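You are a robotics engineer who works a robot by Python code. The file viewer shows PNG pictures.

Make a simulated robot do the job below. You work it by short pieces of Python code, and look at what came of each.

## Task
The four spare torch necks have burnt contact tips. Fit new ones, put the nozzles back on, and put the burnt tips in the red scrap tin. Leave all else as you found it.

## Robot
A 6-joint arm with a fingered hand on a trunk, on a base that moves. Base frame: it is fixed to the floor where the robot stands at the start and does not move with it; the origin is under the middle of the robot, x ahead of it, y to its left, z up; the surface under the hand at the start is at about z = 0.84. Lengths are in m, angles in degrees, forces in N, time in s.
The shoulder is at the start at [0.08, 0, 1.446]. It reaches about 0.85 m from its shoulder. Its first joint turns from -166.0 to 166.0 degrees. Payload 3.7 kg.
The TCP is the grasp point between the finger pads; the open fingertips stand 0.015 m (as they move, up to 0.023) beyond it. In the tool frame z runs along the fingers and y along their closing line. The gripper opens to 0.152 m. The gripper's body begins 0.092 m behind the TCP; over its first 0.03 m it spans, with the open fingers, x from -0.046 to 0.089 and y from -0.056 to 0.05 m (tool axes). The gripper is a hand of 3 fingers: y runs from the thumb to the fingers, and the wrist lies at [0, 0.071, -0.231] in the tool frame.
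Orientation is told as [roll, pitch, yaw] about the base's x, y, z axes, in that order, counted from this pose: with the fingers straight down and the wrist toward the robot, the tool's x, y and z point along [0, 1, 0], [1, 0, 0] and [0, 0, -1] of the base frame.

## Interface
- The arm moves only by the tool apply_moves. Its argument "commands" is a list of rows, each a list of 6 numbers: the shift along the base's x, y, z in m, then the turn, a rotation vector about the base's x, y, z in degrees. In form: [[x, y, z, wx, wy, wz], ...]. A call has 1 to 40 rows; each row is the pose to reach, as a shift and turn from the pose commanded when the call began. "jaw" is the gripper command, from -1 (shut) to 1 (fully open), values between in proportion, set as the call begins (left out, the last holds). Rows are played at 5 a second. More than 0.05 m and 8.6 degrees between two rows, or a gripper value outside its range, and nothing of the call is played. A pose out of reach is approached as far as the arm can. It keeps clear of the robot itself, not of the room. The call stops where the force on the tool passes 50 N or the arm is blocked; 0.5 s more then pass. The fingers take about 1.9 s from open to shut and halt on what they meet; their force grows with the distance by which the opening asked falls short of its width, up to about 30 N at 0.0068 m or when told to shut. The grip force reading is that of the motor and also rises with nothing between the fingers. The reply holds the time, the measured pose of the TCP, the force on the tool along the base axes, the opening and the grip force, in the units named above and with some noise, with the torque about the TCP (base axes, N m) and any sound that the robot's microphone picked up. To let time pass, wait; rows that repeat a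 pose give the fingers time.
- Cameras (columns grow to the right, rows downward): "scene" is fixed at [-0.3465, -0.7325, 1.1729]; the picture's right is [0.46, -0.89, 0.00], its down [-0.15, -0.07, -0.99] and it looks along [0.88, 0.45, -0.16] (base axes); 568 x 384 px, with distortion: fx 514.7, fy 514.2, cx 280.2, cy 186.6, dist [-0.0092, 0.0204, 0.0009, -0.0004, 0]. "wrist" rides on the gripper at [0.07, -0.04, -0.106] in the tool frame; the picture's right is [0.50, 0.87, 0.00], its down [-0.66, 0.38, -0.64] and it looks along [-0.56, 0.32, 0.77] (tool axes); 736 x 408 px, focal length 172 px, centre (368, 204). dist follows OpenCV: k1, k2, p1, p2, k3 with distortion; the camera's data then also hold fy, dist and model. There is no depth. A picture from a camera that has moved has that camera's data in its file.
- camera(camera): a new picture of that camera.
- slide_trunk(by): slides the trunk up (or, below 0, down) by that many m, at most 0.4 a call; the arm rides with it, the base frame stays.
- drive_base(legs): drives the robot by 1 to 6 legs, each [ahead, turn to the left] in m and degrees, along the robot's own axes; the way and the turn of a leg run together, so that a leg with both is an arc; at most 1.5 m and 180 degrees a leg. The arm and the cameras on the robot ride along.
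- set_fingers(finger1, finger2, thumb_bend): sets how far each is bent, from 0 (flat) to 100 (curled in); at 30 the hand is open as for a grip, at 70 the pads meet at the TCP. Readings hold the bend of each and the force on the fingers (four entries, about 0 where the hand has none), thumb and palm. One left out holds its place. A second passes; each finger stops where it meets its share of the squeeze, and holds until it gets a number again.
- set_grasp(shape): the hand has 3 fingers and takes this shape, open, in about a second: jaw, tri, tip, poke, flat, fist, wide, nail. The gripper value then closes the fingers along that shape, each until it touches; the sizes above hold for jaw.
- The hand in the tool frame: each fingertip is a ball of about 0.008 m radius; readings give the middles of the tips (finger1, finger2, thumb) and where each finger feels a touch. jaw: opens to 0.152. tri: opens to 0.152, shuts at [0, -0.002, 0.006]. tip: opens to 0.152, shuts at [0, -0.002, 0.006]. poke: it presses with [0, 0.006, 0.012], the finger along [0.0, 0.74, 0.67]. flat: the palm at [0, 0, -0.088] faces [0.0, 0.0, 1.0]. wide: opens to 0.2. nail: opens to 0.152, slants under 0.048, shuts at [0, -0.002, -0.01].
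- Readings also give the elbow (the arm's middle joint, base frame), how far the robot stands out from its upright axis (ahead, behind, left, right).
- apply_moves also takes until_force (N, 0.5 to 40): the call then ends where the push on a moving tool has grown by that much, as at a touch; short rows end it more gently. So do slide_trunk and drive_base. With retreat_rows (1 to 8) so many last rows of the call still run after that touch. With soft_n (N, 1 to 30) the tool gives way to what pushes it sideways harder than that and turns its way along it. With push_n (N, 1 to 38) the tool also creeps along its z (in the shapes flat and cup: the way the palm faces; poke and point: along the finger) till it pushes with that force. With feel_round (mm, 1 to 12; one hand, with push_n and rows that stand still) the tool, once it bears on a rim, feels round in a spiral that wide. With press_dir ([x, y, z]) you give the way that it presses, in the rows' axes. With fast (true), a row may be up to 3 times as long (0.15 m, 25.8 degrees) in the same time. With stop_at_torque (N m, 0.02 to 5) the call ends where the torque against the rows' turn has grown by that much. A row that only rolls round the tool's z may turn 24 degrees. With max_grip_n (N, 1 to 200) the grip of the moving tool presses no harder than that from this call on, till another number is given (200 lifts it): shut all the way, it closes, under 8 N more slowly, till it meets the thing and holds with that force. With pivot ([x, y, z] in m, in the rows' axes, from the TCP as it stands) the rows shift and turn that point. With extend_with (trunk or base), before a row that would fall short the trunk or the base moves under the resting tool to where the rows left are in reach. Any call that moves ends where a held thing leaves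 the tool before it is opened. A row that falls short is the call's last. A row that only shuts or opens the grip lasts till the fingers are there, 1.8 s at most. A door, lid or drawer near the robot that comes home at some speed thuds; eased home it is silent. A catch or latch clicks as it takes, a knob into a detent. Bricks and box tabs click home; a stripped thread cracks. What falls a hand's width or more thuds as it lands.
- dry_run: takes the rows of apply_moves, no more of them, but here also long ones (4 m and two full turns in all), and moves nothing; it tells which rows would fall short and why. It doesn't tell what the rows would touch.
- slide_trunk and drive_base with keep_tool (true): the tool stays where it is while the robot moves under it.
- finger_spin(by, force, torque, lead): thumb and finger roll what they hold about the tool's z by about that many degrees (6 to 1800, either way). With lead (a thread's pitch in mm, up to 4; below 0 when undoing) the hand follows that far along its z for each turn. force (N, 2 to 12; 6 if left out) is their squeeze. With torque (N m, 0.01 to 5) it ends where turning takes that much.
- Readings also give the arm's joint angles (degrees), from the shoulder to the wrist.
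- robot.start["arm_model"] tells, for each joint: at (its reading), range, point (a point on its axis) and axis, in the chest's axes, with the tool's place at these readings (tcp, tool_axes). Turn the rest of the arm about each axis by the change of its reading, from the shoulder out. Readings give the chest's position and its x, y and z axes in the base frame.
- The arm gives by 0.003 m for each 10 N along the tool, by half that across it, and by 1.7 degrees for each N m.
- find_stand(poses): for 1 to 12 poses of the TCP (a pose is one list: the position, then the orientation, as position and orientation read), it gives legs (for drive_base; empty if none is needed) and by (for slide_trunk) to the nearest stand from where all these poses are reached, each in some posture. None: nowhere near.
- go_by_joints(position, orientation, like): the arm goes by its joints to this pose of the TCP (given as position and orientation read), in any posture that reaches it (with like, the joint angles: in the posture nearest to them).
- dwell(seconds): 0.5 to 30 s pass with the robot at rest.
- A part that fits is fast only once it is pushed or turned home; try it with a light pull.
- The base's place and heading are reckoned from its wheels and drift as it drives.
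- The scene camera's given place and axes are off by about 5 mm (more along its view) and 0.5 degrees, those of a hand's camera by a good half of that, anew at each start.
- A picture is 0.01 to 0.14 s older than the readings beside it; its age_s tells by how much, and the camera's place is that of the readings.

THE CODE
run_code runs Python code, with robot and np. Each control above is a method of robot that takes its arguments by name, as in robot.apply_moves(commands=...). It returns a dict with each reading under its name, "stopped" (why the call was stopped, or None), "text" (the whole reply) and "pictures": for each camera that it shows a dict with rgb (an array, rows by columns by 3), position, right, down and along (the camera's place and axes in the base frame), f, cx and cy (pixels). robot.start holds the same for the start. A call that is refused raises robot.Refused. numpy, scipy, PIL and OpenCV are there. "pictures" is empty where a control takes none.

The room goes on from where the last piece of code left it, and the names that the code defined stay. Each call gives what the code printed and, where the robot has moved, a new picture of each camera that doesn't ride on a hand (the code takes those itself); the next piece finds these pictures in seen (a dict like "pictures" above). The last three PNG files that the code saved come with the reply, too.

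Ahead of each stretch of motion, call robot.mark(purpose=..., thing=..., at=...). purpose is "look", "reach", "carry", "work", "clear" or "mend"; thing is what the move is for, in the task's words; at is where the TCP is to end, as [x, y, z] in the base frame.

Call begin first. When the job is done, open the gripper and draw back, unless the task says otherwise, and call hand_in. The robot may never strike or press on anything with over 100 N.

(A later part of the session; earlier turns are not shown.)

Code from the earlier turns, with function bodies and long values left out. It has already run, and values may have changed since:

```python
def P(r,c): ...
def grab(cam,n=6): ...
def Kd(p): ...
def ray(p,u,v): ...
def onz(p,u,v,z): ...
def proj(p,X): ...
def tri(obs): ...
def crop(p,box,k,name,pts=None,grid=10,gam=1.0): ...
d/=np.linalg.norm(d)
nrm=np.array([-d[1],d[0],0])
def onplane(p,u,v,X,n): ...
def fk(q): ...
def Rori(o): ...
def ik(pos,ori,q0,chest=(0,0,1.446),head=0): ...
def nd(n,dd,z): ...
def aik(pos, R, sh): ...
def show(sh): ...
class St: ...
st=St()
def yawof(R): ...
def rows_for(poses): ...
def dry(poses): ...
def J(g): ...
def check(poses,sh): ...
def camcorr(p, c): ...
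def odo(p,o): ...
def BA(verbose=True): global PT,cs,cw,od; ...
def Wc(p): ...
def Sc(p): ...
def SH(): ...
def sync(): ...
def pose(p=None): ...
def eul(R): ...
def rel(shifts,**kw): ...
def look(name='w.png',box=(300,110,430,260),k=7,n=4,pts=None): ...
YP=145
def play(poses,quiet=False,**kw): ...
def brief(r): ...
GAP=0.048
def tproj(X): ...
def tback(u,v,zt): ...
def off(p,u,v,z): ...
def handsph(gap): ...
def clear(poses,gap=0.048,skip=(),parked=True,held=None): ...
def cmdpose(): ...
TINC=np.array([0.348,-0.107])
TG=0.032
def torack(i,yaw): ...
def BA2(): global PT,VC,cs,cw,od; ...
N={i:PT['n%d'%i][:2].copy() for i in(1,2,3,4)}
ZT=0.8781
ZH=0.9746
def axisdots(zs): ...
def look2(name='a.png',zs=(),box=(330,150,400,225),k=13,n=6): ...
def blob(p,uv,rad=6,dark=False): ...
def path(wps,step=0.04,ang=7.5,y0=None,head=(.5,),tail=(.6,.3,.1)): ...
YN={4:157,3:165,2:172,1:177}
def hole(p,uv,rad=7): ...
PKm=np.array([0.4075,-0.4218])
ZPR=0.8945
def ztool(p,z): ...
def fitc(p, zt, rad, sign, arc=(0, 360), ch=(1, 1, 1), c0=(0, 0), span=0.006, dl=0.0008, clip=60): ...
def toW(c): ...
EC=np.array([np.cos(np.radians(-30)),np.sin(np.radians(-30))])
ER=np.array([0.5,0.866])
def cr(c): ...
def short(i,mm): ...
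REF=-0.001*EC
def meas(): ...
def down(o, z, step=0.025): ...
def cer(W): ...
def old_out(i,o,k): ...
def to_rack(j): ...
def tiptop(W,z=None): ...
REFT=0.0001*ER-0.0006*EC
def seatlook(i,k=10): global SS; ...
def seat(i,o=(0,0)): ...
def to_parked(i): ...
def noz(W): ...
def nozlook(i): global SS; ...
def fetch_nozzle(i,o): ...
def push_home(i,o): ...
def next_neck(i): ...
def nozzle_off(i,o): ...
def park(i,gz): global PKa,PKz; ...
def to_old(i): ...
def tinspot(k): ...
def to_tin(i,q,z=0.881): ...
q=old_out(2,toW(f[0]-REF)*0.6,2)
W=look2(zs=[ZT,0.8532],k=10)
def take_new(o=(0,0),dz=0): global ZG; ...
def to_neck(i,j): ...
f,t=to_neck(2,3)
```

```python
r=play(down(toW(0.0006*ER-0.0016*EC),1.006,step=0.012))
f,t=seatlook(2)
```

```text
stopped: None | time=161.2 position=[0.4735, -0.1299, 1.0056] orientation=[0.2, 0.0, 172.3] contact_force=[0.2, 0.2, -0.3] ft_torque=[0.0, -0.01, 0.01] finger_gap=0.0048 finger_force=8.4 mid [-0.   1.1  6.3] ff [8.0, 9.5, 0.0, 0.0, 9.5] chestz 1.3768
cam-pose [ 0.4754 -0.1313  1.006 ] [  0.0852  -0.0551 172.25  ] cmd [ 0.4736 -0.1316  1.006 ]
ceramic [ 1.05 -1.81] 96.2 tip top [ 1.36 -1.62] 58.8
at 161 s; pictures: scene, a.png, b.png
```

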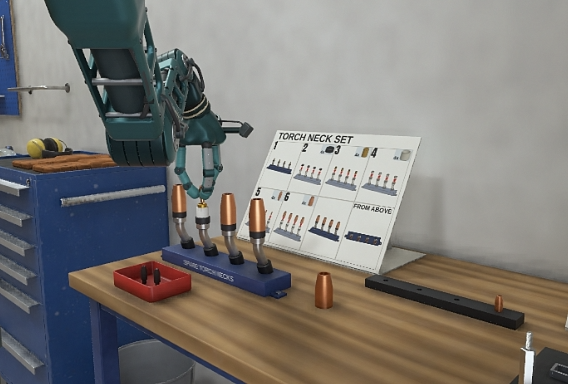

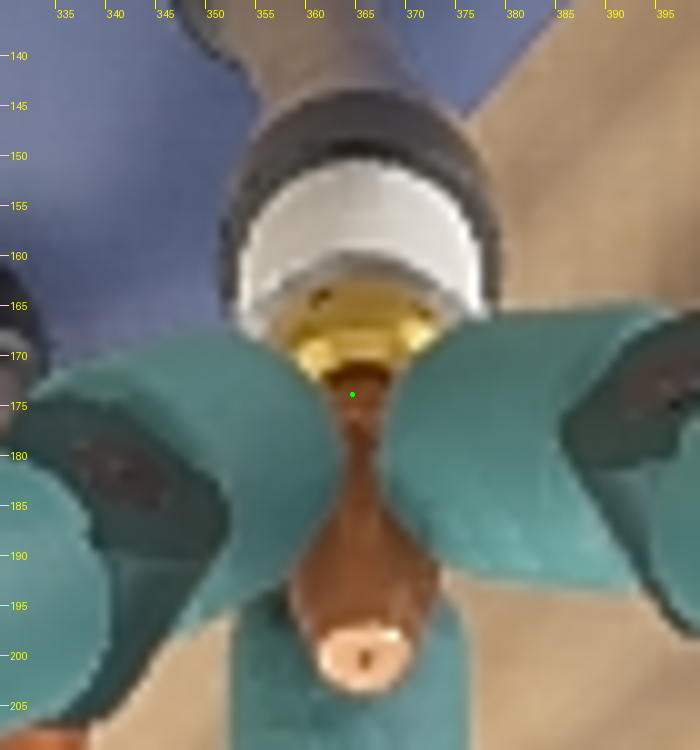

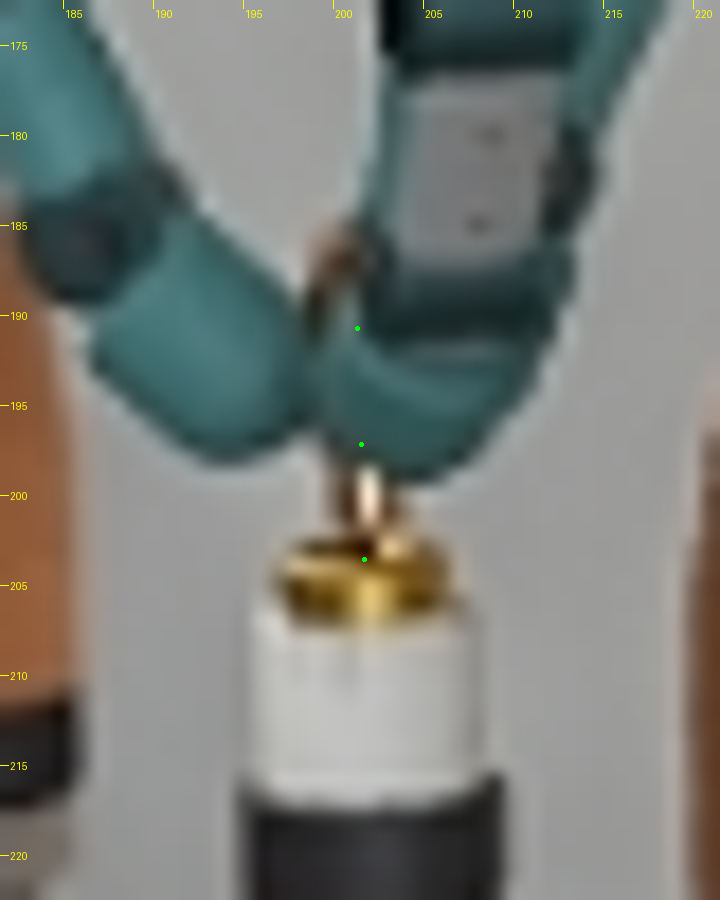

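```python
def to_parked(i):
    robot.mark(purpose='clear',thing='new contact tip in neck %d'%i,at=[*N[i],1.03])
    r=play([(st.pos,st.R)],jaw=J(GAP),quiet=True); st.pos=cmdpose()
    look2('c.png',zs=[ZH,0.9998],box=(330,135,400,215),k=7,n=3)
    robot.mark(purpose='reach',thing='nozzle of torch neck %d'%i,at=[*PKm,0.863])
    x,y=st.pos[:2]; Y=yawof(st.R); wp=[[x,y,1.018,Y],[*(N[i]+0.4*(N[i+1]-N[i])),1.048,Y-3]]
    if i<2: wp.append([*N[3],1.054,163])
    wp+=[[*N[4],1.054,156],[0.414,-0.378,1.012,148],[PKa[0],PKa[1]+0.007,0.95,YP+.5],[PKa[0],PKa[1]+0.002,0.92,YP]]
    pp=path(wp,step=0.045,head=(.3,.6));clear(pp,GAP,skip=['n%d'%i,'park']); r=play(pp); assert r['stopped'] is None
    W=look2(zs=[ZPR],box=(330,135,400,210),k=8); f=fitc(W,ztool(W,ZPR),0.0078,1); print('parked nozzle',cr(f[0]),f[1])
    return f
e=seat(2,toW(-0.0006*EC))
if abs(e)<0.002: f=to_parked(2)
else: seatlook(2)
```

```text
stopped: stopped in row 5: the force on the tool changed by as much as was asked; the commanded pose now lies on the row's line, as far along as the tool got | time=163.0 position=[0.4735, -0.1308, 0.9952] orientation=[0.1, 0.1, 172.3] contact_force=[1.2, 0.4, 1.1] ft_torque=[0.0, -0.02, 0.05] finger_gap=0.0044 finger_force=12.0 mid [0.  1.1 6. ] ff [10.8, 12.5, 0.0, 0.1, 12.8] chestz 1.3768
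seat expected 0.994102771371987 got 0.9947964995416547
cam-pose [ 0.4761 -0.1321  0.9931] [  0.0017   0.0201 172.2312] cmd [ 0.4734 -0.1304  0.993 ]
13 rows clear {'n1': 0.031, 'n3': 0.023, 'n4': 0.021} {'D': 0.509, 'th': 106.302, 'q7': 156.194}
stopped: None | time=167.5 position=[0.4076, -0.4216, 0.9183] orientation=[0.3, 0.1, 145.3] contact_force=[0.2, 0.0, 0.7] ft_torque=[0.0, 0.01, 0.0] finger_gap=0.0483 finger_force=0.1 mid [ 0.4 -0.3  5.2] ff [0.0, 0.1, 0.0, 0.1, 0.1] chestz 1.3768
cam-pose [ 0.4083 -0.4226  0.9191] [  0.2905  -0.0241 145.4431] cmd [ 0.409  -0.4216  0.92  ]
parked nozzle [0.37 0.06] 49.5
at 167 s; pictures: scene, c.png, a.png
```

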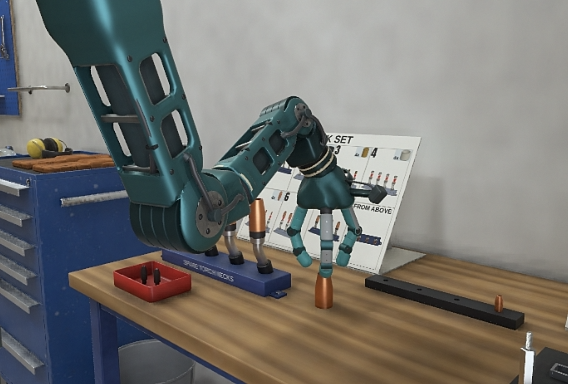

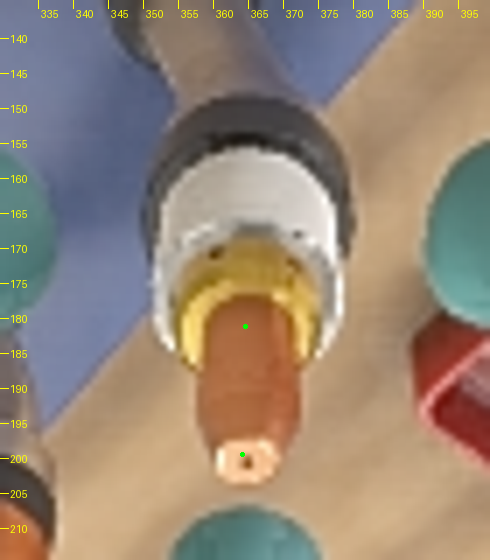

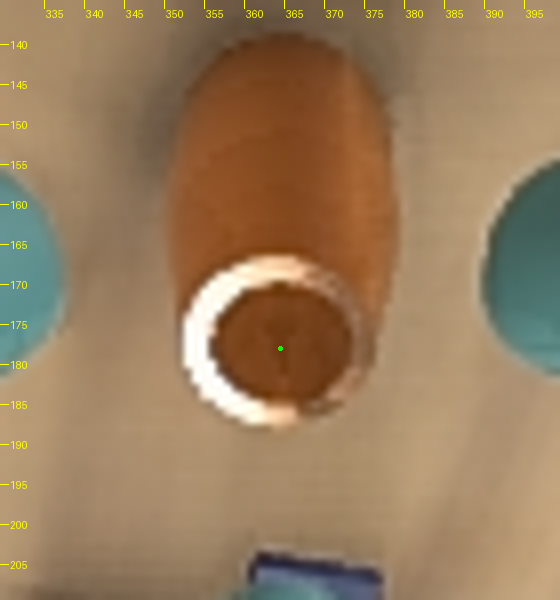

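```python
f,t,b=fetch_nozzle(2,toW(-0.0003*ER+0.001*EC))
```

```text
stopped: None | time=168.7 position=[0.4093, -0.4219, 0.8613] orientation=[0.1, -0.1, 145.2] contact_force=[0.3, 0.1, 0.5] ft_torque=[0.04, -0.04, 0.02] finger_gap=0.0483 finger_force=0.0 mid [ 0.4 -0.3  5.2] ff [0.0, 0.1, 0.0, 0.0, 0.0] chestz 1.3768
at grip [1.09 0.87] 54.1
stopped: None | time=170.5 position=[0.4094, -0.4219, 0.8616] orientation=[0.1, -0.1, 145.2] contact_force=[0.6, 0.4, -0.3] mean force=[0.08, 0.25, 0.08] ft_torque=[-0.03, 0.01, 0.0] finger_gap=0.0245 finger_force=14.2 mid [-0.1  1.3  6.3] ff [14.2, 14.7, 0.1, 0.1, 14.8] chestz 1.3768
14 rows clear {'n1': 0.05, 'n3': 0.023, 'n4': 0.019} {'D': 0.501, 'th': 106.942, 'q7': 158.355}
stopped: None | time=173.8 position=[0.4745, -0.133, 1.0399] orientation=[0.0, 0.1, 171.9] contact_force=[0.8, -0.2, -1.3] ft_torque=[-0.05, -0.01, -0.01] finger_gap=0.0252 finger_force=20.1 mid [-0.2  1.   5.5] ff [17.3, 17.5, 0.1, 0.0, 18.2] chestz 1.3768
cam-pose [ 0.4766 -0.1334  1.0403] [ -0.1342   0.1579 172.1093] cmd [ 0.4747 -0.1329  1.04  ]
ceramic [ 0.9  -3.83] 96.0 ring [ 1.23 -1.35] 52.9 bottom [ 1.1  -1.38] 37.9
at 174 s; pictures: scene, a.png, b.png
```

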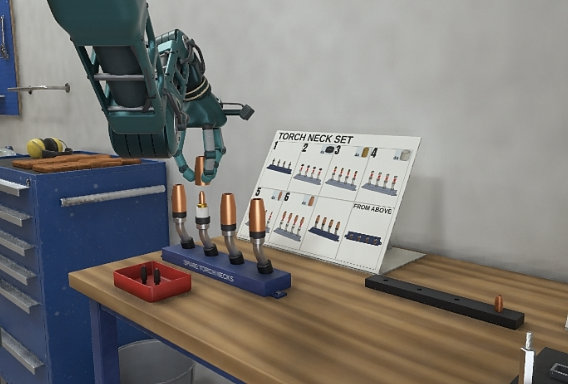

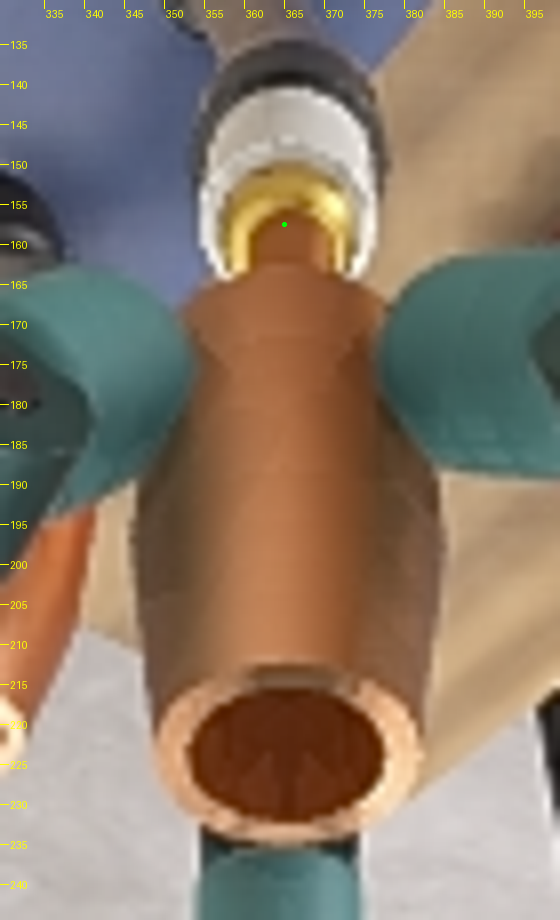

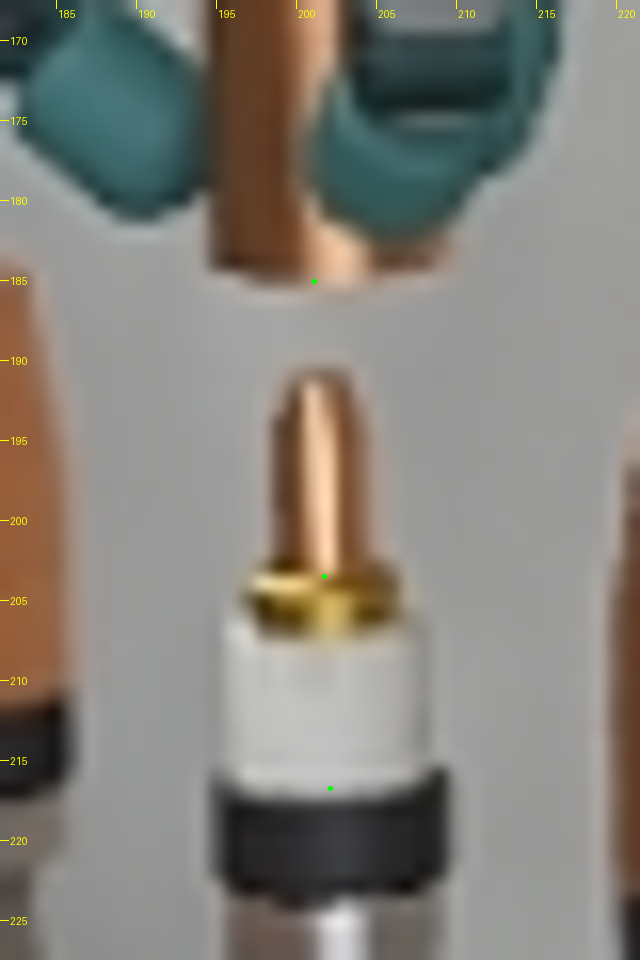

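```python
def nozzle_on(i,o):
    robot.mark(purpose='work',thing='nozzle onto torch neck %d'%i,at=[*N[i],0.974])
    r=play(down(o,0.998,step=0.018))
    W=look2('c.png',zs=[ZH],box=(330,130,400,245),k=6); f=cer(W); b=noz(W); e=f[0]-b[0]-0.0001*ER-0.0001*EC
    print('ceramic',cr(f[0]),'bottom',cr(b[0]),'residual',cr(e))
    if np.linalg.norm(e)<0.0016: return push_home(i,toW(e)*0.6)
    nozlook(i)
r=nozzle_on(2,toW(-0.0003*ER-0.002*EC))
```

```text
stopped: None | time=175.1 position=[0.4745, -0.1308, 0.9978] orientation=[0.0, 0.1, 171.9] contact_force=[0.1, -0.4, -1.1] ft_torque=[0.01, 0.01, 0.07] finger_gap=0.0252 finger_force=19.8 mid [-0.2  1.   5.5] ff [17.3, 17.4, 0.0, 0.0, 18.2] chestz 1.3768
cam-pose [ 0.4772 -0.1297  0.9996] [ -0.1558   0.1854 171.9536] cmd [ 0.4743 -0.1309  0.998 ]
ceramic [ 2.51 -1.64] bottom [ 1.31 -1.43] residual [ 1.09 -0.31]
ceramic [ 1.64 -1.87]
stopped: stopped in row 3: it sank and bears again, or is held from two sides; the commanded pose is now the measured one | time=179.8 position=[0.4758, -0.1303, 0.9744] orientation=[-0.1, -0.2, 172.0] contact_force=[-0.8, -0.2, 2.6] mean force=[-0.43, -0.37, 4.97] ft_torque=[-0.01, 0.01, 0.0] finger_gap=0.0258 finger_force=20.0 mid [-0.5  0.9  5.1] ff [19.7, 18.8, 0.1, 0.0, 18.6] chestz 1.3766
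   >> heard: snap
['the tool went since the first touch: [0.0004, -0.0001, -0.0076]']
cam-pose [ 0.4765 -0.1322  0.9746] [ -0.1901  -0.2902 172.029 ] cmd [ 0.4736 -0.131   0.9745]
at 180 s; pictures: scene, c.png, a.png, b.png
```

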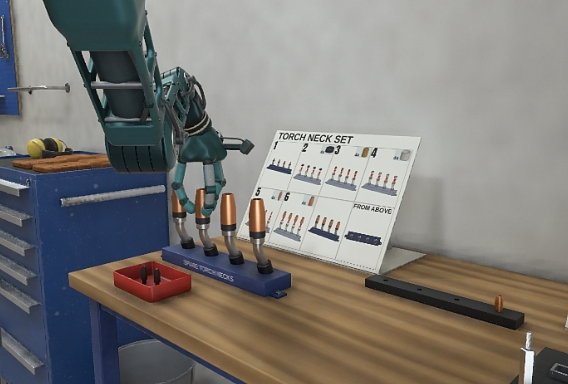

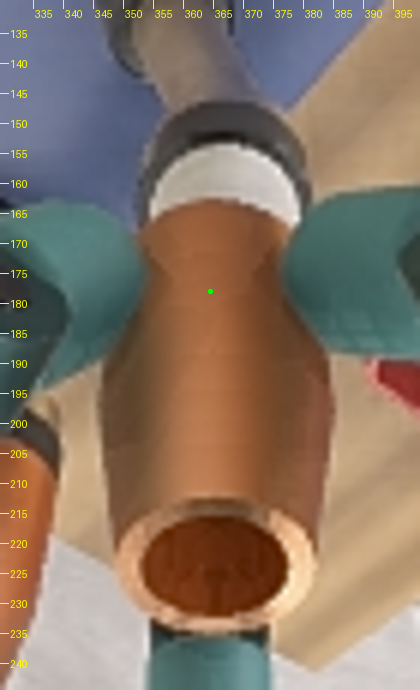

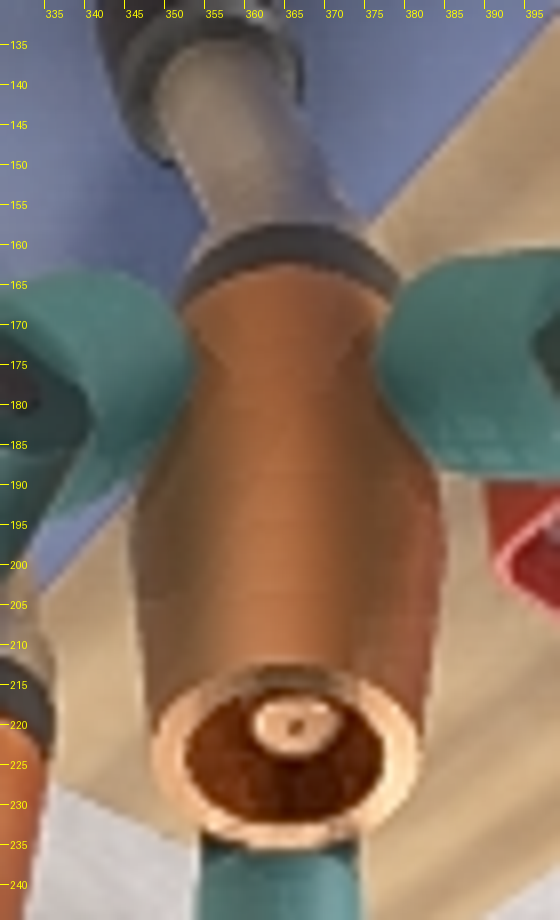

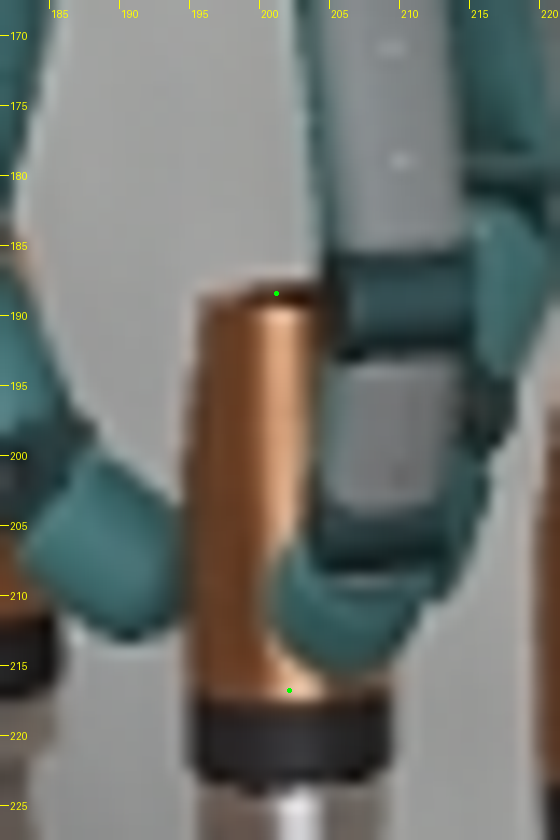

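```python
f=next_neck(1)
```

```text
7 rows clear {'n3': 0.018} {'D': 0.557, 'th': 89.009, 'q7': 149.281}
stopped: None | time=183.1 position=[0.4964, -0.055, 1.0273] orientation=[-0.1, -0.2, 176.9] contact_force=[-0.4, 0.2, -0.1] ft_torque=[0.03, 0.0, 0.02] finger_gap=0.0493 finger_force=0.1 mid [0.1 0.6 5.9] ff [0.1, 0.1, 0.0, 0.0, 0.0] chestz 1.3768
cam-pose [ 0.4974 -0.0577  1.0284] [ -0.1245  -0.3409 176.9791] cmd [ 0.4969 -0.0568  1.028 ]
[-0.27 -3.12] 57.9
at 183 s; pictures: scene, a.png
```

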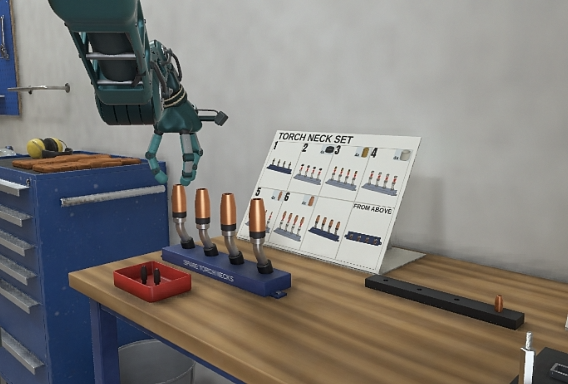

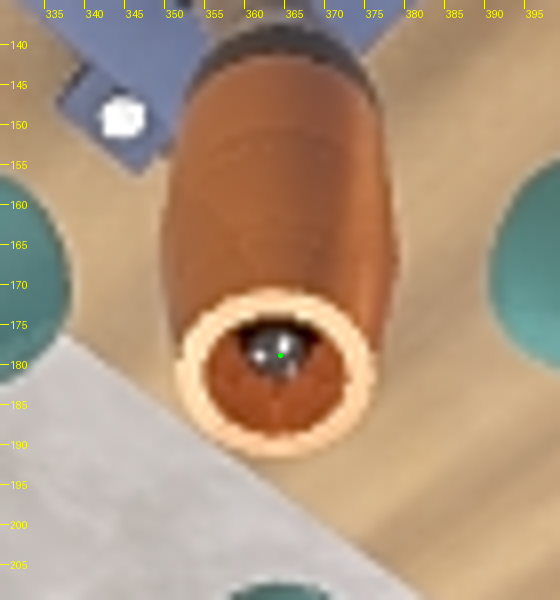

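```python
gz=nozzle_off(1,toW(-0.0004*ER-0.0019*EC)); park(1,gz); f=to_old(1)
```

```text
stopped: None | time=184.1 position=[0.4973, -0.0542, 0.9757] orientation=[-0.1, -0.3, 176.8] contact_force=[-1.0, -0.3, 0.0] ft_torque=[0.03, -0.01, 0.01] finger_gap=0.0493 finger_force=0.2 mid [0.1 0.6 5.9] ff [0.0, 0.1, 0.0, 0.0, 0.0] chestz 1.3768
at grip [ 0.3  -1.91] 45.2
stopped: None | time=185.8 position=[0.4974, -0.0541, 0.9758] orientation=[-0.1, -0.2, 176.9] contact_force=[-0.8, 1.0, -0.3] mean force=[-0.08, 0.05, 0.22] ft_torque=[0.03, 0.0, 0.03] finger_gap=0.0254 finger_force=14.0 mid [-0.6 -0.1  5.7] ff [11.5, 12.7, 0.0, 0.1, 12.1] chestz 1.3768
stopped: None | time=187.9 position=[0.4963, -0.0547, 1.0442] orientation=[-0.1, -0.2, 176.8] contact_force=[0.4, 0.7, -1.5] ft_torque=[0.03, -0.02, -0.04] finger_gap=0.0264 finger_force=19.8 mid [-0.7  0.4  5.3] ff [18.0, 18.2, 0.1, 0.1, 18.8] chestz 1.3752
   >> heard: pop
cam-pose [ 0.4973 -0.0541  1.046 ] [ -0.1883  -0.2291 176.891 ] cmd [ 0.4964 -0.055   1.0445]
14 rows clear {'n2': 0.02, 'n3': 0.021, 'n4': 0.02} {'D': 0.538, 'th': 107.897, 'q7': 156.836}
stopped: None | time=191.2 position=[0.4067, -0.4229, 0.8727] orientation=[0.1, -0.1, 145.2] contact_force=[-0.4, 0.8, -1.3] ft_torque=[-0.04, 0.0, 0.0] finger_gap=0.0264 finger_force=20.2 mid [-0.6  0.1  5.3] ff [17.3, 18.2, 0.0, 0.0, 18.4] chestz 1.3752
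stopped: stopped in row 3: the force on the tool changed by as much as was asked; the commanded pose now lies on the row's line, as far along as the tool got | time=192.6 position=[0.4078, -0.4236, 0.8633] orientation=[0.1, 0.0, 145.3] contact_force=[-0.2, -0.1, -0.7] ft_torque=[0.04, 0.01, 0.0] finger_gap=0.0264 finger_force=19.8 mid [-0.6  0.1  5.3] ff [17.6, 19.0, 0.1, 0.1, 18.7] chestz 1.3752
parked at [ 0.4081 -0.4236  0.8636] [ 0.4083 -0.4233] [-0.18 -1.54]
15 rows clear {'n2': 0.027, 'n3': 0.031, 'n4': 0.023} {'D': 0.559, 'th': 105.995, 'q7': 157.326}
stopped: None | time=197.2 position=[0.4984, -0.0557, 1.0213] orientation=[0.3, 0.0, 176.9] contact_force=[0.0, 1.0, -0.8] ft_torque=[0.0, -0.01, 0.0] finger_gap=0.049 finger_force=0.0 mid [ 0.5 -0.1  5.9] ff [0.0, 0.0, 0.0, 0.0, 0.0] chestz 1.3763
cam-pose [ 0.4999 -0.0558  1.0223] [  0.1795  -0.0326 176.8877] cmd [ 0.4976 -0.0561  1.021 ]
ceramic [ 1.14 -4.6 ] 97.8
at 197 s; pictures: scene, c.png, a.png
```

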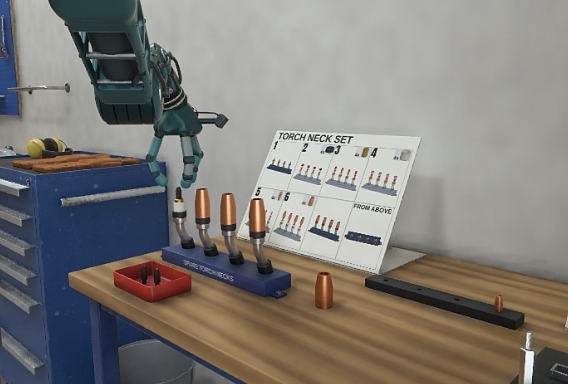

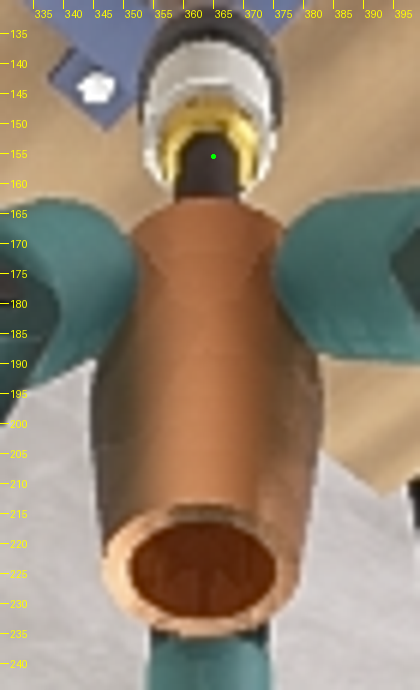

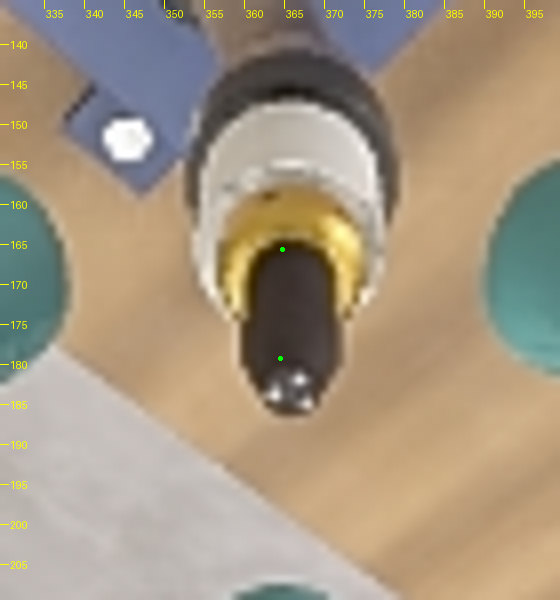

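```python
def tinspot(k): return TINC+d[:2]*0.031-nrm[:2]*0.016
def old_out(i,o,k):
    r=play(down(o,0.9945),jaw=J(TG),quiet=True)
    f=cer(grab('wrist',3));print('at grip',cr(f[0]),f[1]); assert np.linalg.norm(f[0]-REF)<0.003
    r=rel([[0,0,0]],jaw=-1,max_grip_n=7); assert r['finger_force']>2
    q=tinspot(k); robot.mark(purpose='carry',thing='burnt contact tip of neck %d'%i,at=[*q,0.885])
    r=rel([[0,0,z] for z in(.003,.008,.018,.030)],max_grip_n=10)
    p=look2('b.png',box=(330,135,400,210),k=8,n=2); assert r['stopped'] is None and max(r['finger forces'])>3
    return q
q=old_out(1,toW(0.0006*ER-0.003*EC),3); to_tin(1,q,0.885); f=to_rack(4)
```

```text
at grip [ 0.48 -0.82] 100.0
stopped: None | time=199.7 position=[0.4964, -0.0522, 0.9943] orientation=[0.2, 0.1, 176.8] contact_force=[-0.4, 1.8, 0.3] mean force=[-0.09, 0.34, 0.13] ft_torque=[-0.02, 0.0, -0.02] finger_gap=0.0067 finger_force=4.7 mid [0.6 0.7 6.1] ff [4.4, 5.3, 0.0, 0.0, 5.0] chestz 1.3763
stopped: None | time=201.0 position=[0.4951, -0.0533, 1.0247] orientation=[0.2, 0.1, 176.9] contact_force=[-0.2, -0.8, -0.1] ft_torque=[-0.01, -0.02, 0.0] finger_gap=0.0076 finger_force=7.0 mid [0.5 1.2 5.9] ff [6.2, 6.6, 0.0, 0.1, 6.4] chestz 1.3763
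cam-pose [ 0.4968 -0.0529  1.0251] [  0.0817   0.1315 176.8277] cmd [ 0.4957 -0.0537  1.0245]
9 rows clear {'n2': 0.038} {'D': 0.536, 'th': 102.202, 'q7': 147.156}
stopped: None | time=203.1 position=[0.3237, -0.1318, 0.8863] orientation=[0.2, -0.1, 155.0] contact_force=[-1.4, 0.5, -0.2] ft_torque=[-0.02, -0.01, -0.01] finger_gap=0.0069 finger_force=6.9 mid [0.5 0.4 5.9] ff [6.5, 7.1, 0.1, 0.1, 5.9] chestz 1.3763
stopped: None | time=204.5 position=[0.3237, -0.1318, 0.8867] orientation=[0.2, -0.1, 155.0] contact_force=[-0.1, 0.4, 0.2] mean force=[0.09, 0.03, -0.15] ft_torque=[0.02, 0.02, 0.0] finger_gap=0.0318 finger_force=0.0 mid [0.2 0.  6.4] ff [0.0, 0.1, 0.0, 0.0, 0.1] chestz 1.3763
cam-pose [ 0.3255 -0.1324  0.8887] [  0.0665  -0.2783 155.0545] cmd [ 0.3239 -0.1322  0.885 ]
18 rows clear {'n3': 0.053, 'n4': 0.031} {'D': 0.584, 'th': 108.24, 'q7': 158.267}
stopped: None | time=208.5 position=[0.4743, -0.6871, 0.8995] orientation=[0.2, -0.2, 126.1] contact_force=[-1.1, 0.3, 0.3] ft_torque=[0.0, 0.02, -0.02] finger_gap=0.0322 finger_force=0.1 mid [ 0.  -0.1  6.6] ff [0.1, 0.0, 0.0, 0.0, 0.0] chestz 1.3763
cam-pose [ 0.4754 -0.6886  0.8997] [  0.1017  -0.2026 126.1877] cmd [ 0.4759 -0.6864  0.9   ]
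tip [1.99 0.38] 74.5
at 208 s; pictures: scene, b.png, c.png, a.png
```

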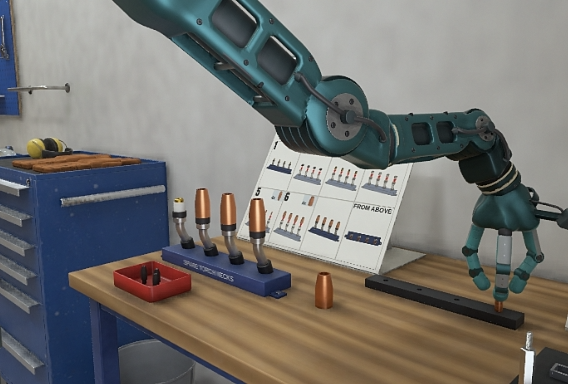

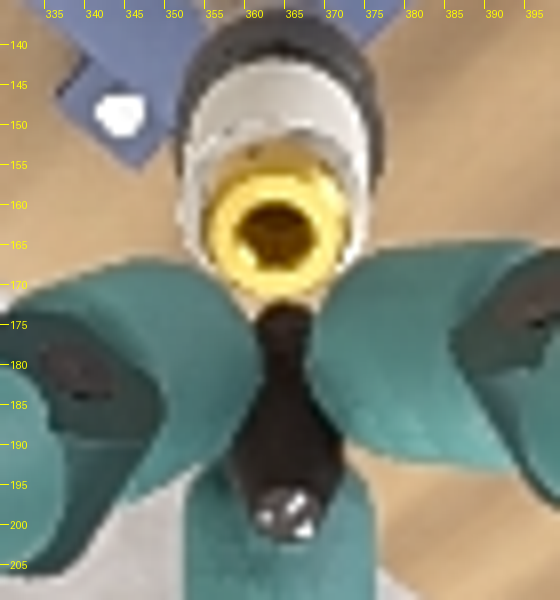

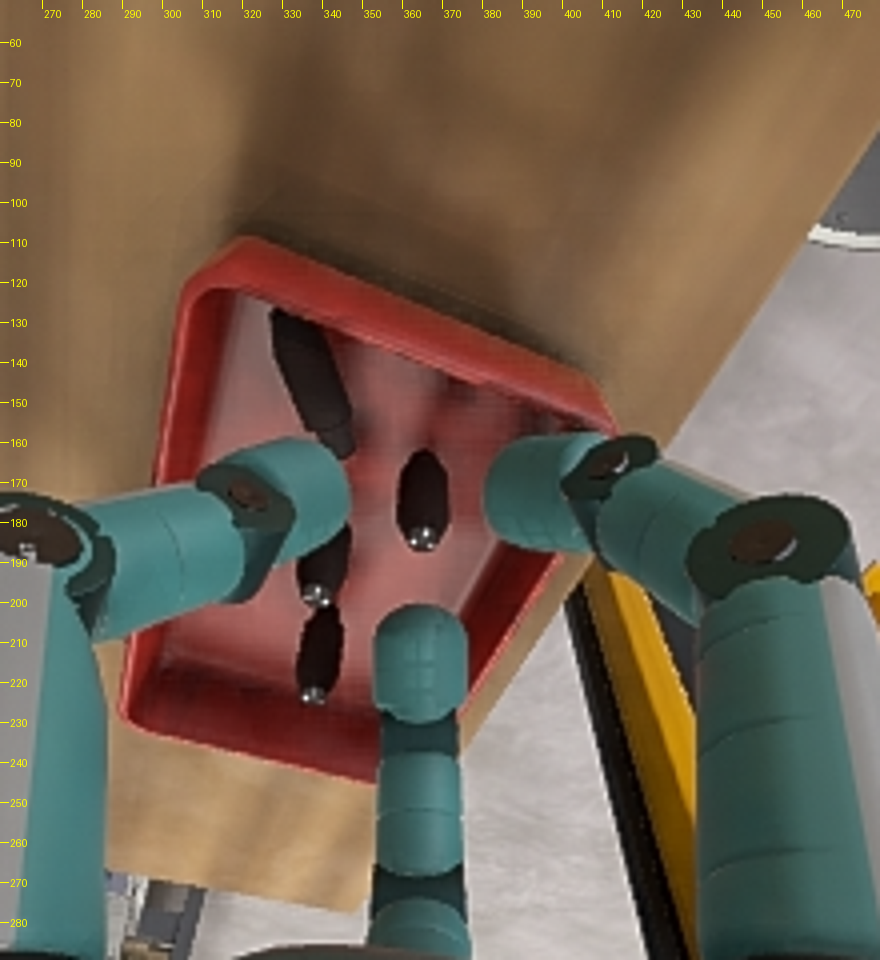

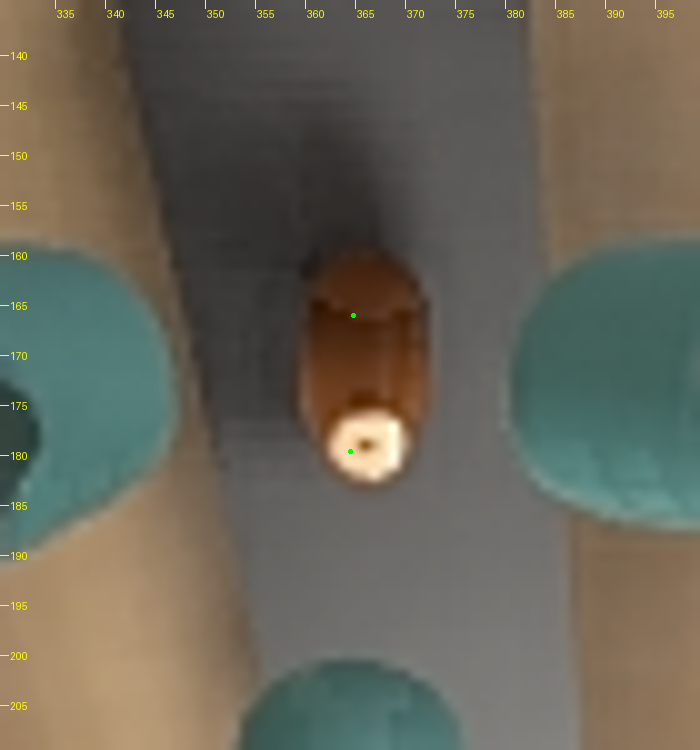

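```python
pp=down(toW(f[0]-REFT)*0.85,0.8722); clear(pp,TG); r=play(pp)
W=look2(zs=[ZT,0.8532],k=10); f=tiptop(W); print('tip',cr(f[0]),f[1],cr(f[0]-REFT))
if np.linalg.norm(f[0]-REFT)<0.0013:
    take_new(); f,t=to_neck(1,4)
```

```text
3 rows clear {} {'D': 0.595, 'th': 50.76, 'q7': 149.093}
stopped: None | time=209.4 position=[0.4744, -0.689, 0.8721] orientation=[0.1, -0.2, 126.1] contact_force=[0.2, 0.4, 1.0] ft_torque=[0.03, 0.02, 0.0] finger_gap=0.032 finger_force=0.1 mid [ 0.  -0.1  6.6] ff [0.0, 0.9, 0.0, 0.1, 0.0] chestz 1.3764
cam-pose [ 0.4753 -0.6893  0.8717] [  0.11    -0.2168 126.1394] cmd [ 0.4741 -0.6865  0.8722]
tip [2.47 0.53] 78.1 [2.37 1.13]
at 209 s; pictures: scene, a.png
```

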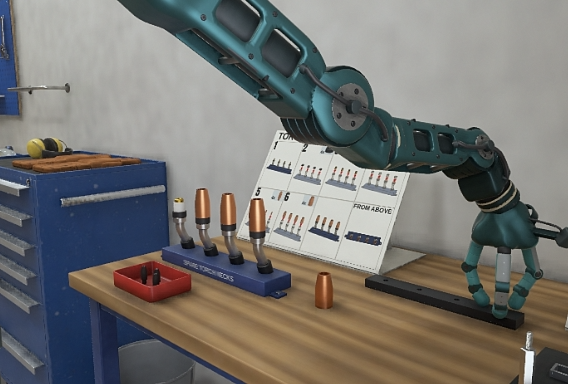

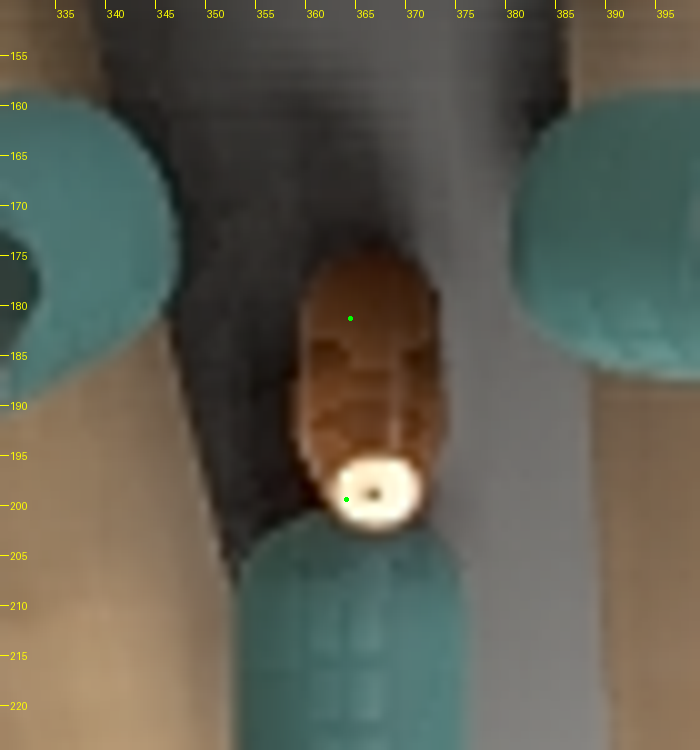

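```python
r=rel([[*toW(0.0014*ER+0.0005*EC),0.0004]])
W=look2(zs=[ZT,0.8532],k=10); f=tiptop(W); print('tip',cr(f[0]),f[1],cr(f[0]-REFT))
if np.linalg.norm(f[0]-REFT)<0.0014:
    take_new(); f,t=to_neck(1,4)
```

```text
stopped: None | time=210.0 position=[0.4721, -0.6884, 0.8728] orientation=[0.3, 0.0, 126.3] contact_force=[-0.2, -0.6, -0.1] ft_torque=[-0.03, 0.02, -0.03] finger_gap=0.032 finger_force=0.1 mid [ 0.  -0.1  6.6] ff [0.1, 0.1, 0.0, 0.1, 0.0] chestz 1.3763
cam-pose [ 0.4749 -0.689   0.8728] [  0.0726  -0.1254 126.1378] cmd [ 0.4726 -0.6864  0.8726]
tip [ 0.9  -0.92] 75.6 [ 0.8  -0.32]
stopped: None | time=211.5 position=[0.4723, -0.6881, 0.8726] orientation=[0.1, -0.2, 126.2] contact_force=[1.1, 0.7, 0.7] mean force=[0.09, 0.25, 0.99] ft_torque=[-0.01, -0.01, -0.01] finger_gap=0.0086 finger_force=7.0 mid [ 0.6 -0.2  5.9] ff [5.7, 6.5, 0.0, 0.1, 5.6] chestz 1.3763
cam-pose [ 0.4751 -0.6887  0.8726] [  0.0457  -0.1967 126.1228] cmd [ 0.4726 -0.6864  0.8726]
held tip [0.92 0.13] 72.2 ZG 0.8725910742486036
21 rows clear {'n2': 0.027, 'n3': 0.027, 'n4': 0.031} {'D': 0.591, 'th': 104.172, 'q7': 159.36}
stopped: None | time=216.2 position=[0.4963, -0.0566, 1.0262] orientation=[-0.1, -0.3, 177.2] contact_force=[0.5, 0.0, -0.1] ft_torque=[-0.02, -0.03, 0.02] finger_gap=0.0086 finger_force=12.3 mid [ 0.7 -0.2  5.8] ff [10.1, 9.9, 0.0, 0.0, 10.4] chestz 1.3763
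cam-pose [ 0.4987 -0.0575  1.0273] [ -0.0724  -0.3714 177.2389] cmd [ 0.4979 -0.0566  1.028 ]
ceramic [-0.81 -3.42] 91.2 tip top [0.42 0.49] 61.6
at 216 s; pictures: scene, c.png, a.png, b.png
```

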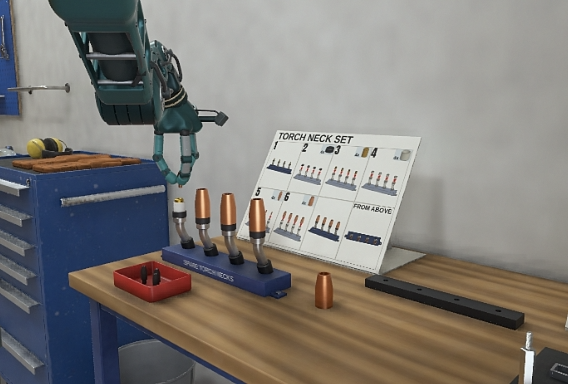

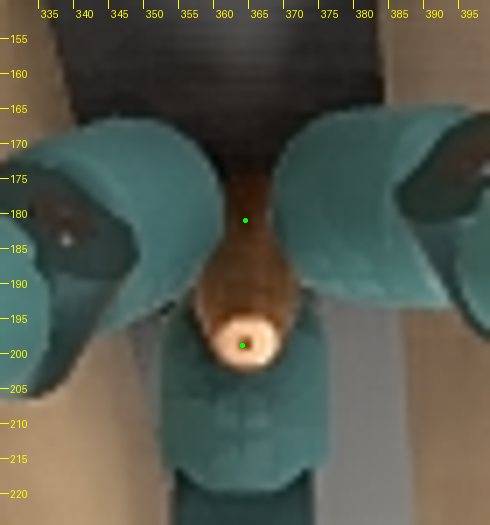

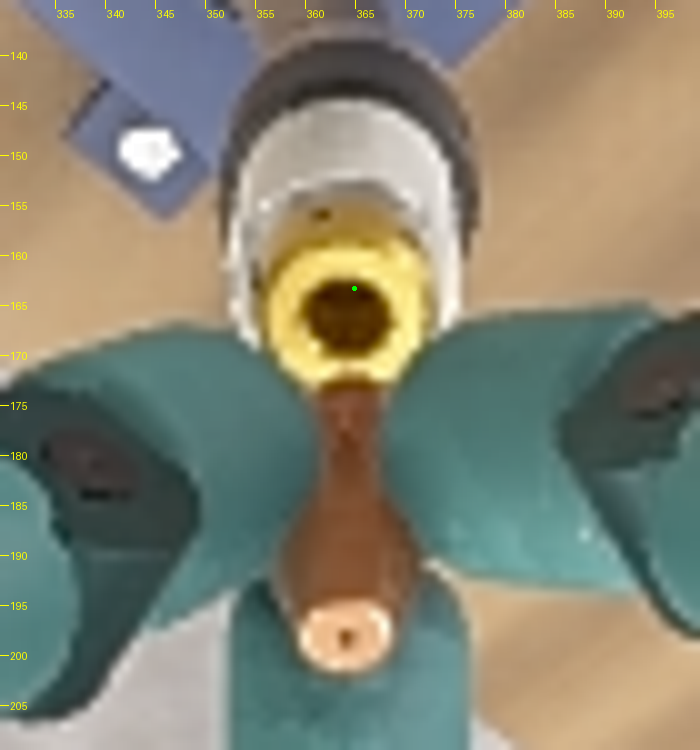

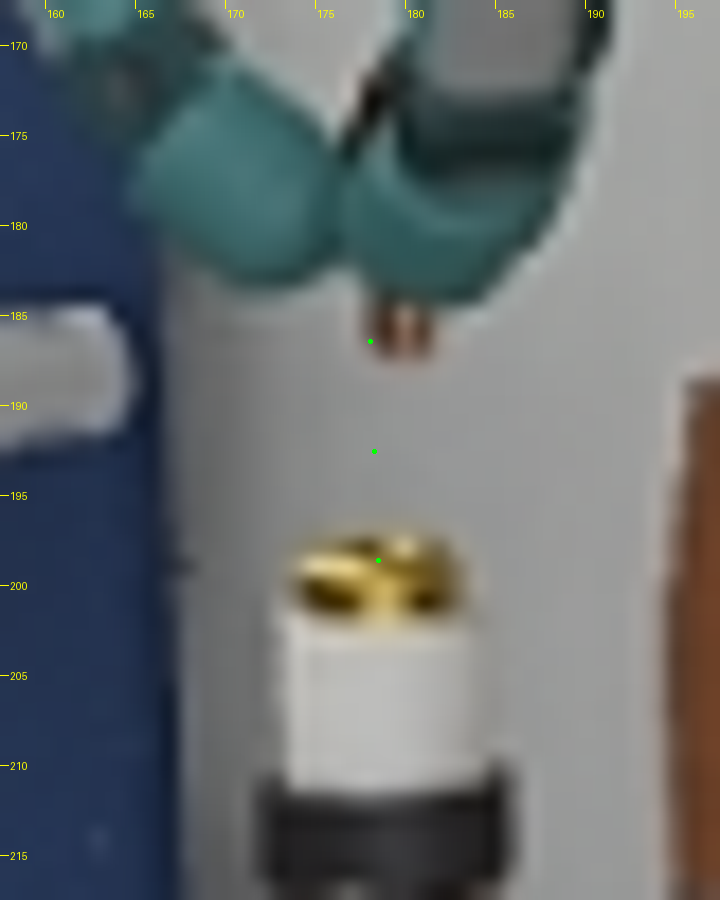

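```python
r=play(down(toW(-0.0008*ER-0.0033*EC),1.007,step=0.012))
f,t=seatlook(1)
```

```text
stopped: None | time=217.5 position=[0.4961, -0.0539, 1.0085] orientation=[-0.1, -0.3, 177.2] contact_force=[0.2, -1.0, -0.5] ft_torque=[-0.03, -0.03, 0.0] finger_gap=0.0096 finger_force=11.9 mid [ 0.8 -0.1  5.5] ff [10.9, 11.0, 0.0, 0.0, 11.2] chestz 1.3763
cam-pose [ 0.4982 -0.0553  1.0082] [ -0.0749  -0.2621 177.2168] cmd [ 0.4971 -0.0533  1.007 ]
ceramic [-0.02 -1.33] 98.0 tip top [0.25 0.25] 57.7
at 217 s; pictures: scene, a.png, b.png
```

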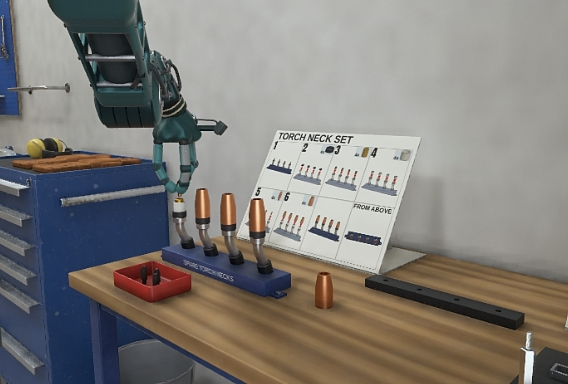

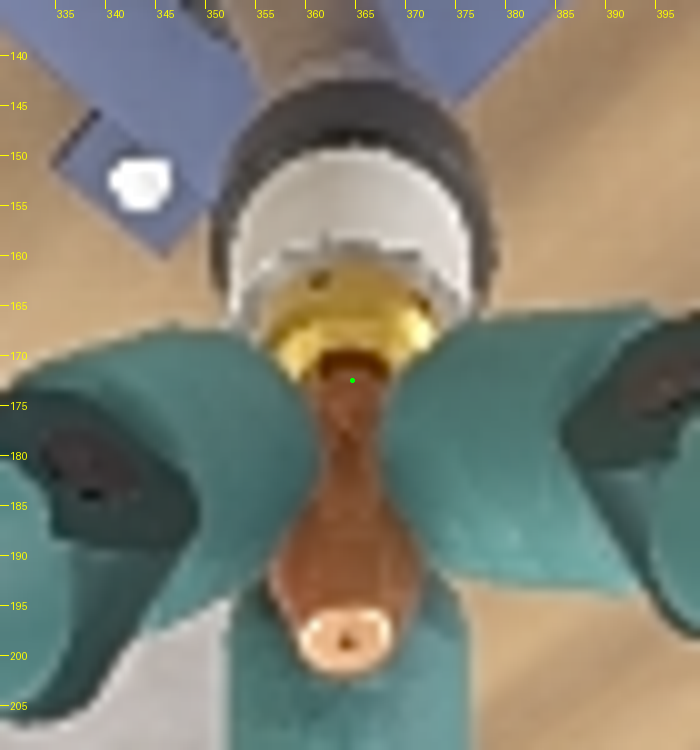

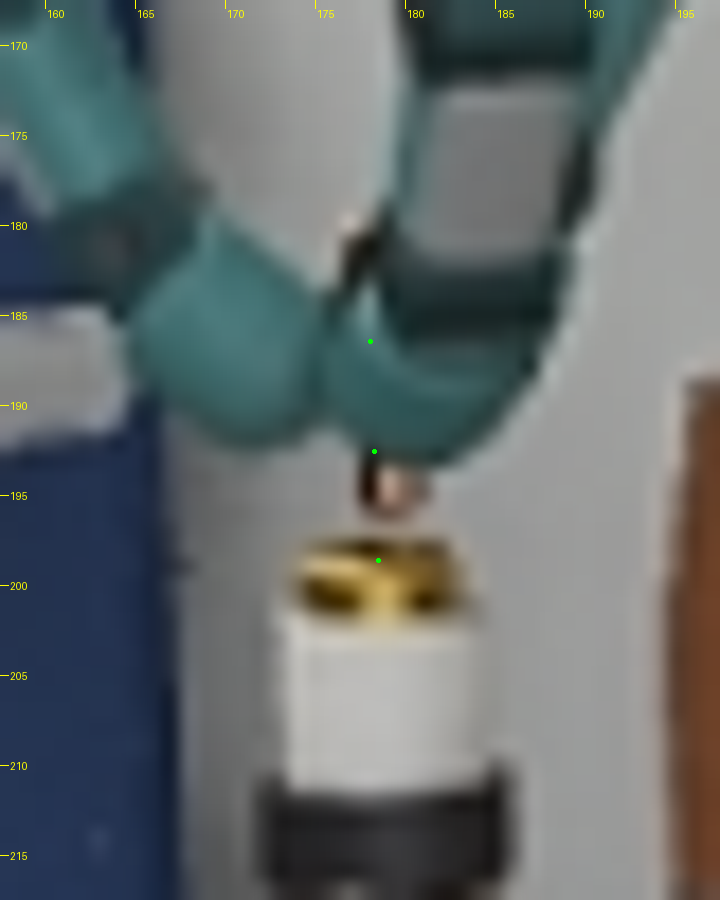

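```python
e=seat(1,toW(-0.0018*EC))
if abs(e)<0.002: f=to_parked(1)
else: seatlook(1)
```

```text
stopped: stopped in row 6: the force on the tool changed by as much as was asked; the commanded pose now lies on the row's line, as far along as the tool got | time=219.5 position=[0.4964, -0.0517, 0.9928] orientation=[-0.2, 0.0, 177.2] contact_force=[-0.5, -1.1, 2.1] ft_torque=[-0.04, 0.01, -0.01] finger_gap=0.0088 finger_force=12.1 mid [ 0.8 -0.1  5.5] ff [11.2, 10.3, 0.1, 0.0, 10.8] chestz 1.3763
seat expected 0.9939910742486038 got 0.9937420487271056
cam-pose [ 0.4975 -0.0529  0.9931] [ -0.2241  -0.1292 177.2528] cmd [ 0.4963 -0.0523  0.9929]
15 rows clear {'n2': 0.023, 'n3': 0.033, 'n4': 0.021} {'D': 0.563, 'th': 106.52, 'q7': 156.369}
stopped: None | time=224.3 position=[0.407, -0.4225, 0.9195] orientation=[-0.1, -0.3, 145.1] contact_force=[0.1, -0.7, 0.4] ft_torque=[0.01, 0.02, 0.0] finger_gap=0.0465 finger_force=0.0 mid [-0.4  0.1  5.9] ff [0.1, 0.0, 0.0, 0.0, 0.0] chestz 1.3763
cam-pose [ 0.4072 -0.4223  0.9209] [ -0.1158  -0.3271 145.1639] cmd [ 0.4083 -0.4213  0.92  ]
parked nozzle [-1.74 -0.08] 54.2
at 224 s; pictures: scene, c.png, a.png
```

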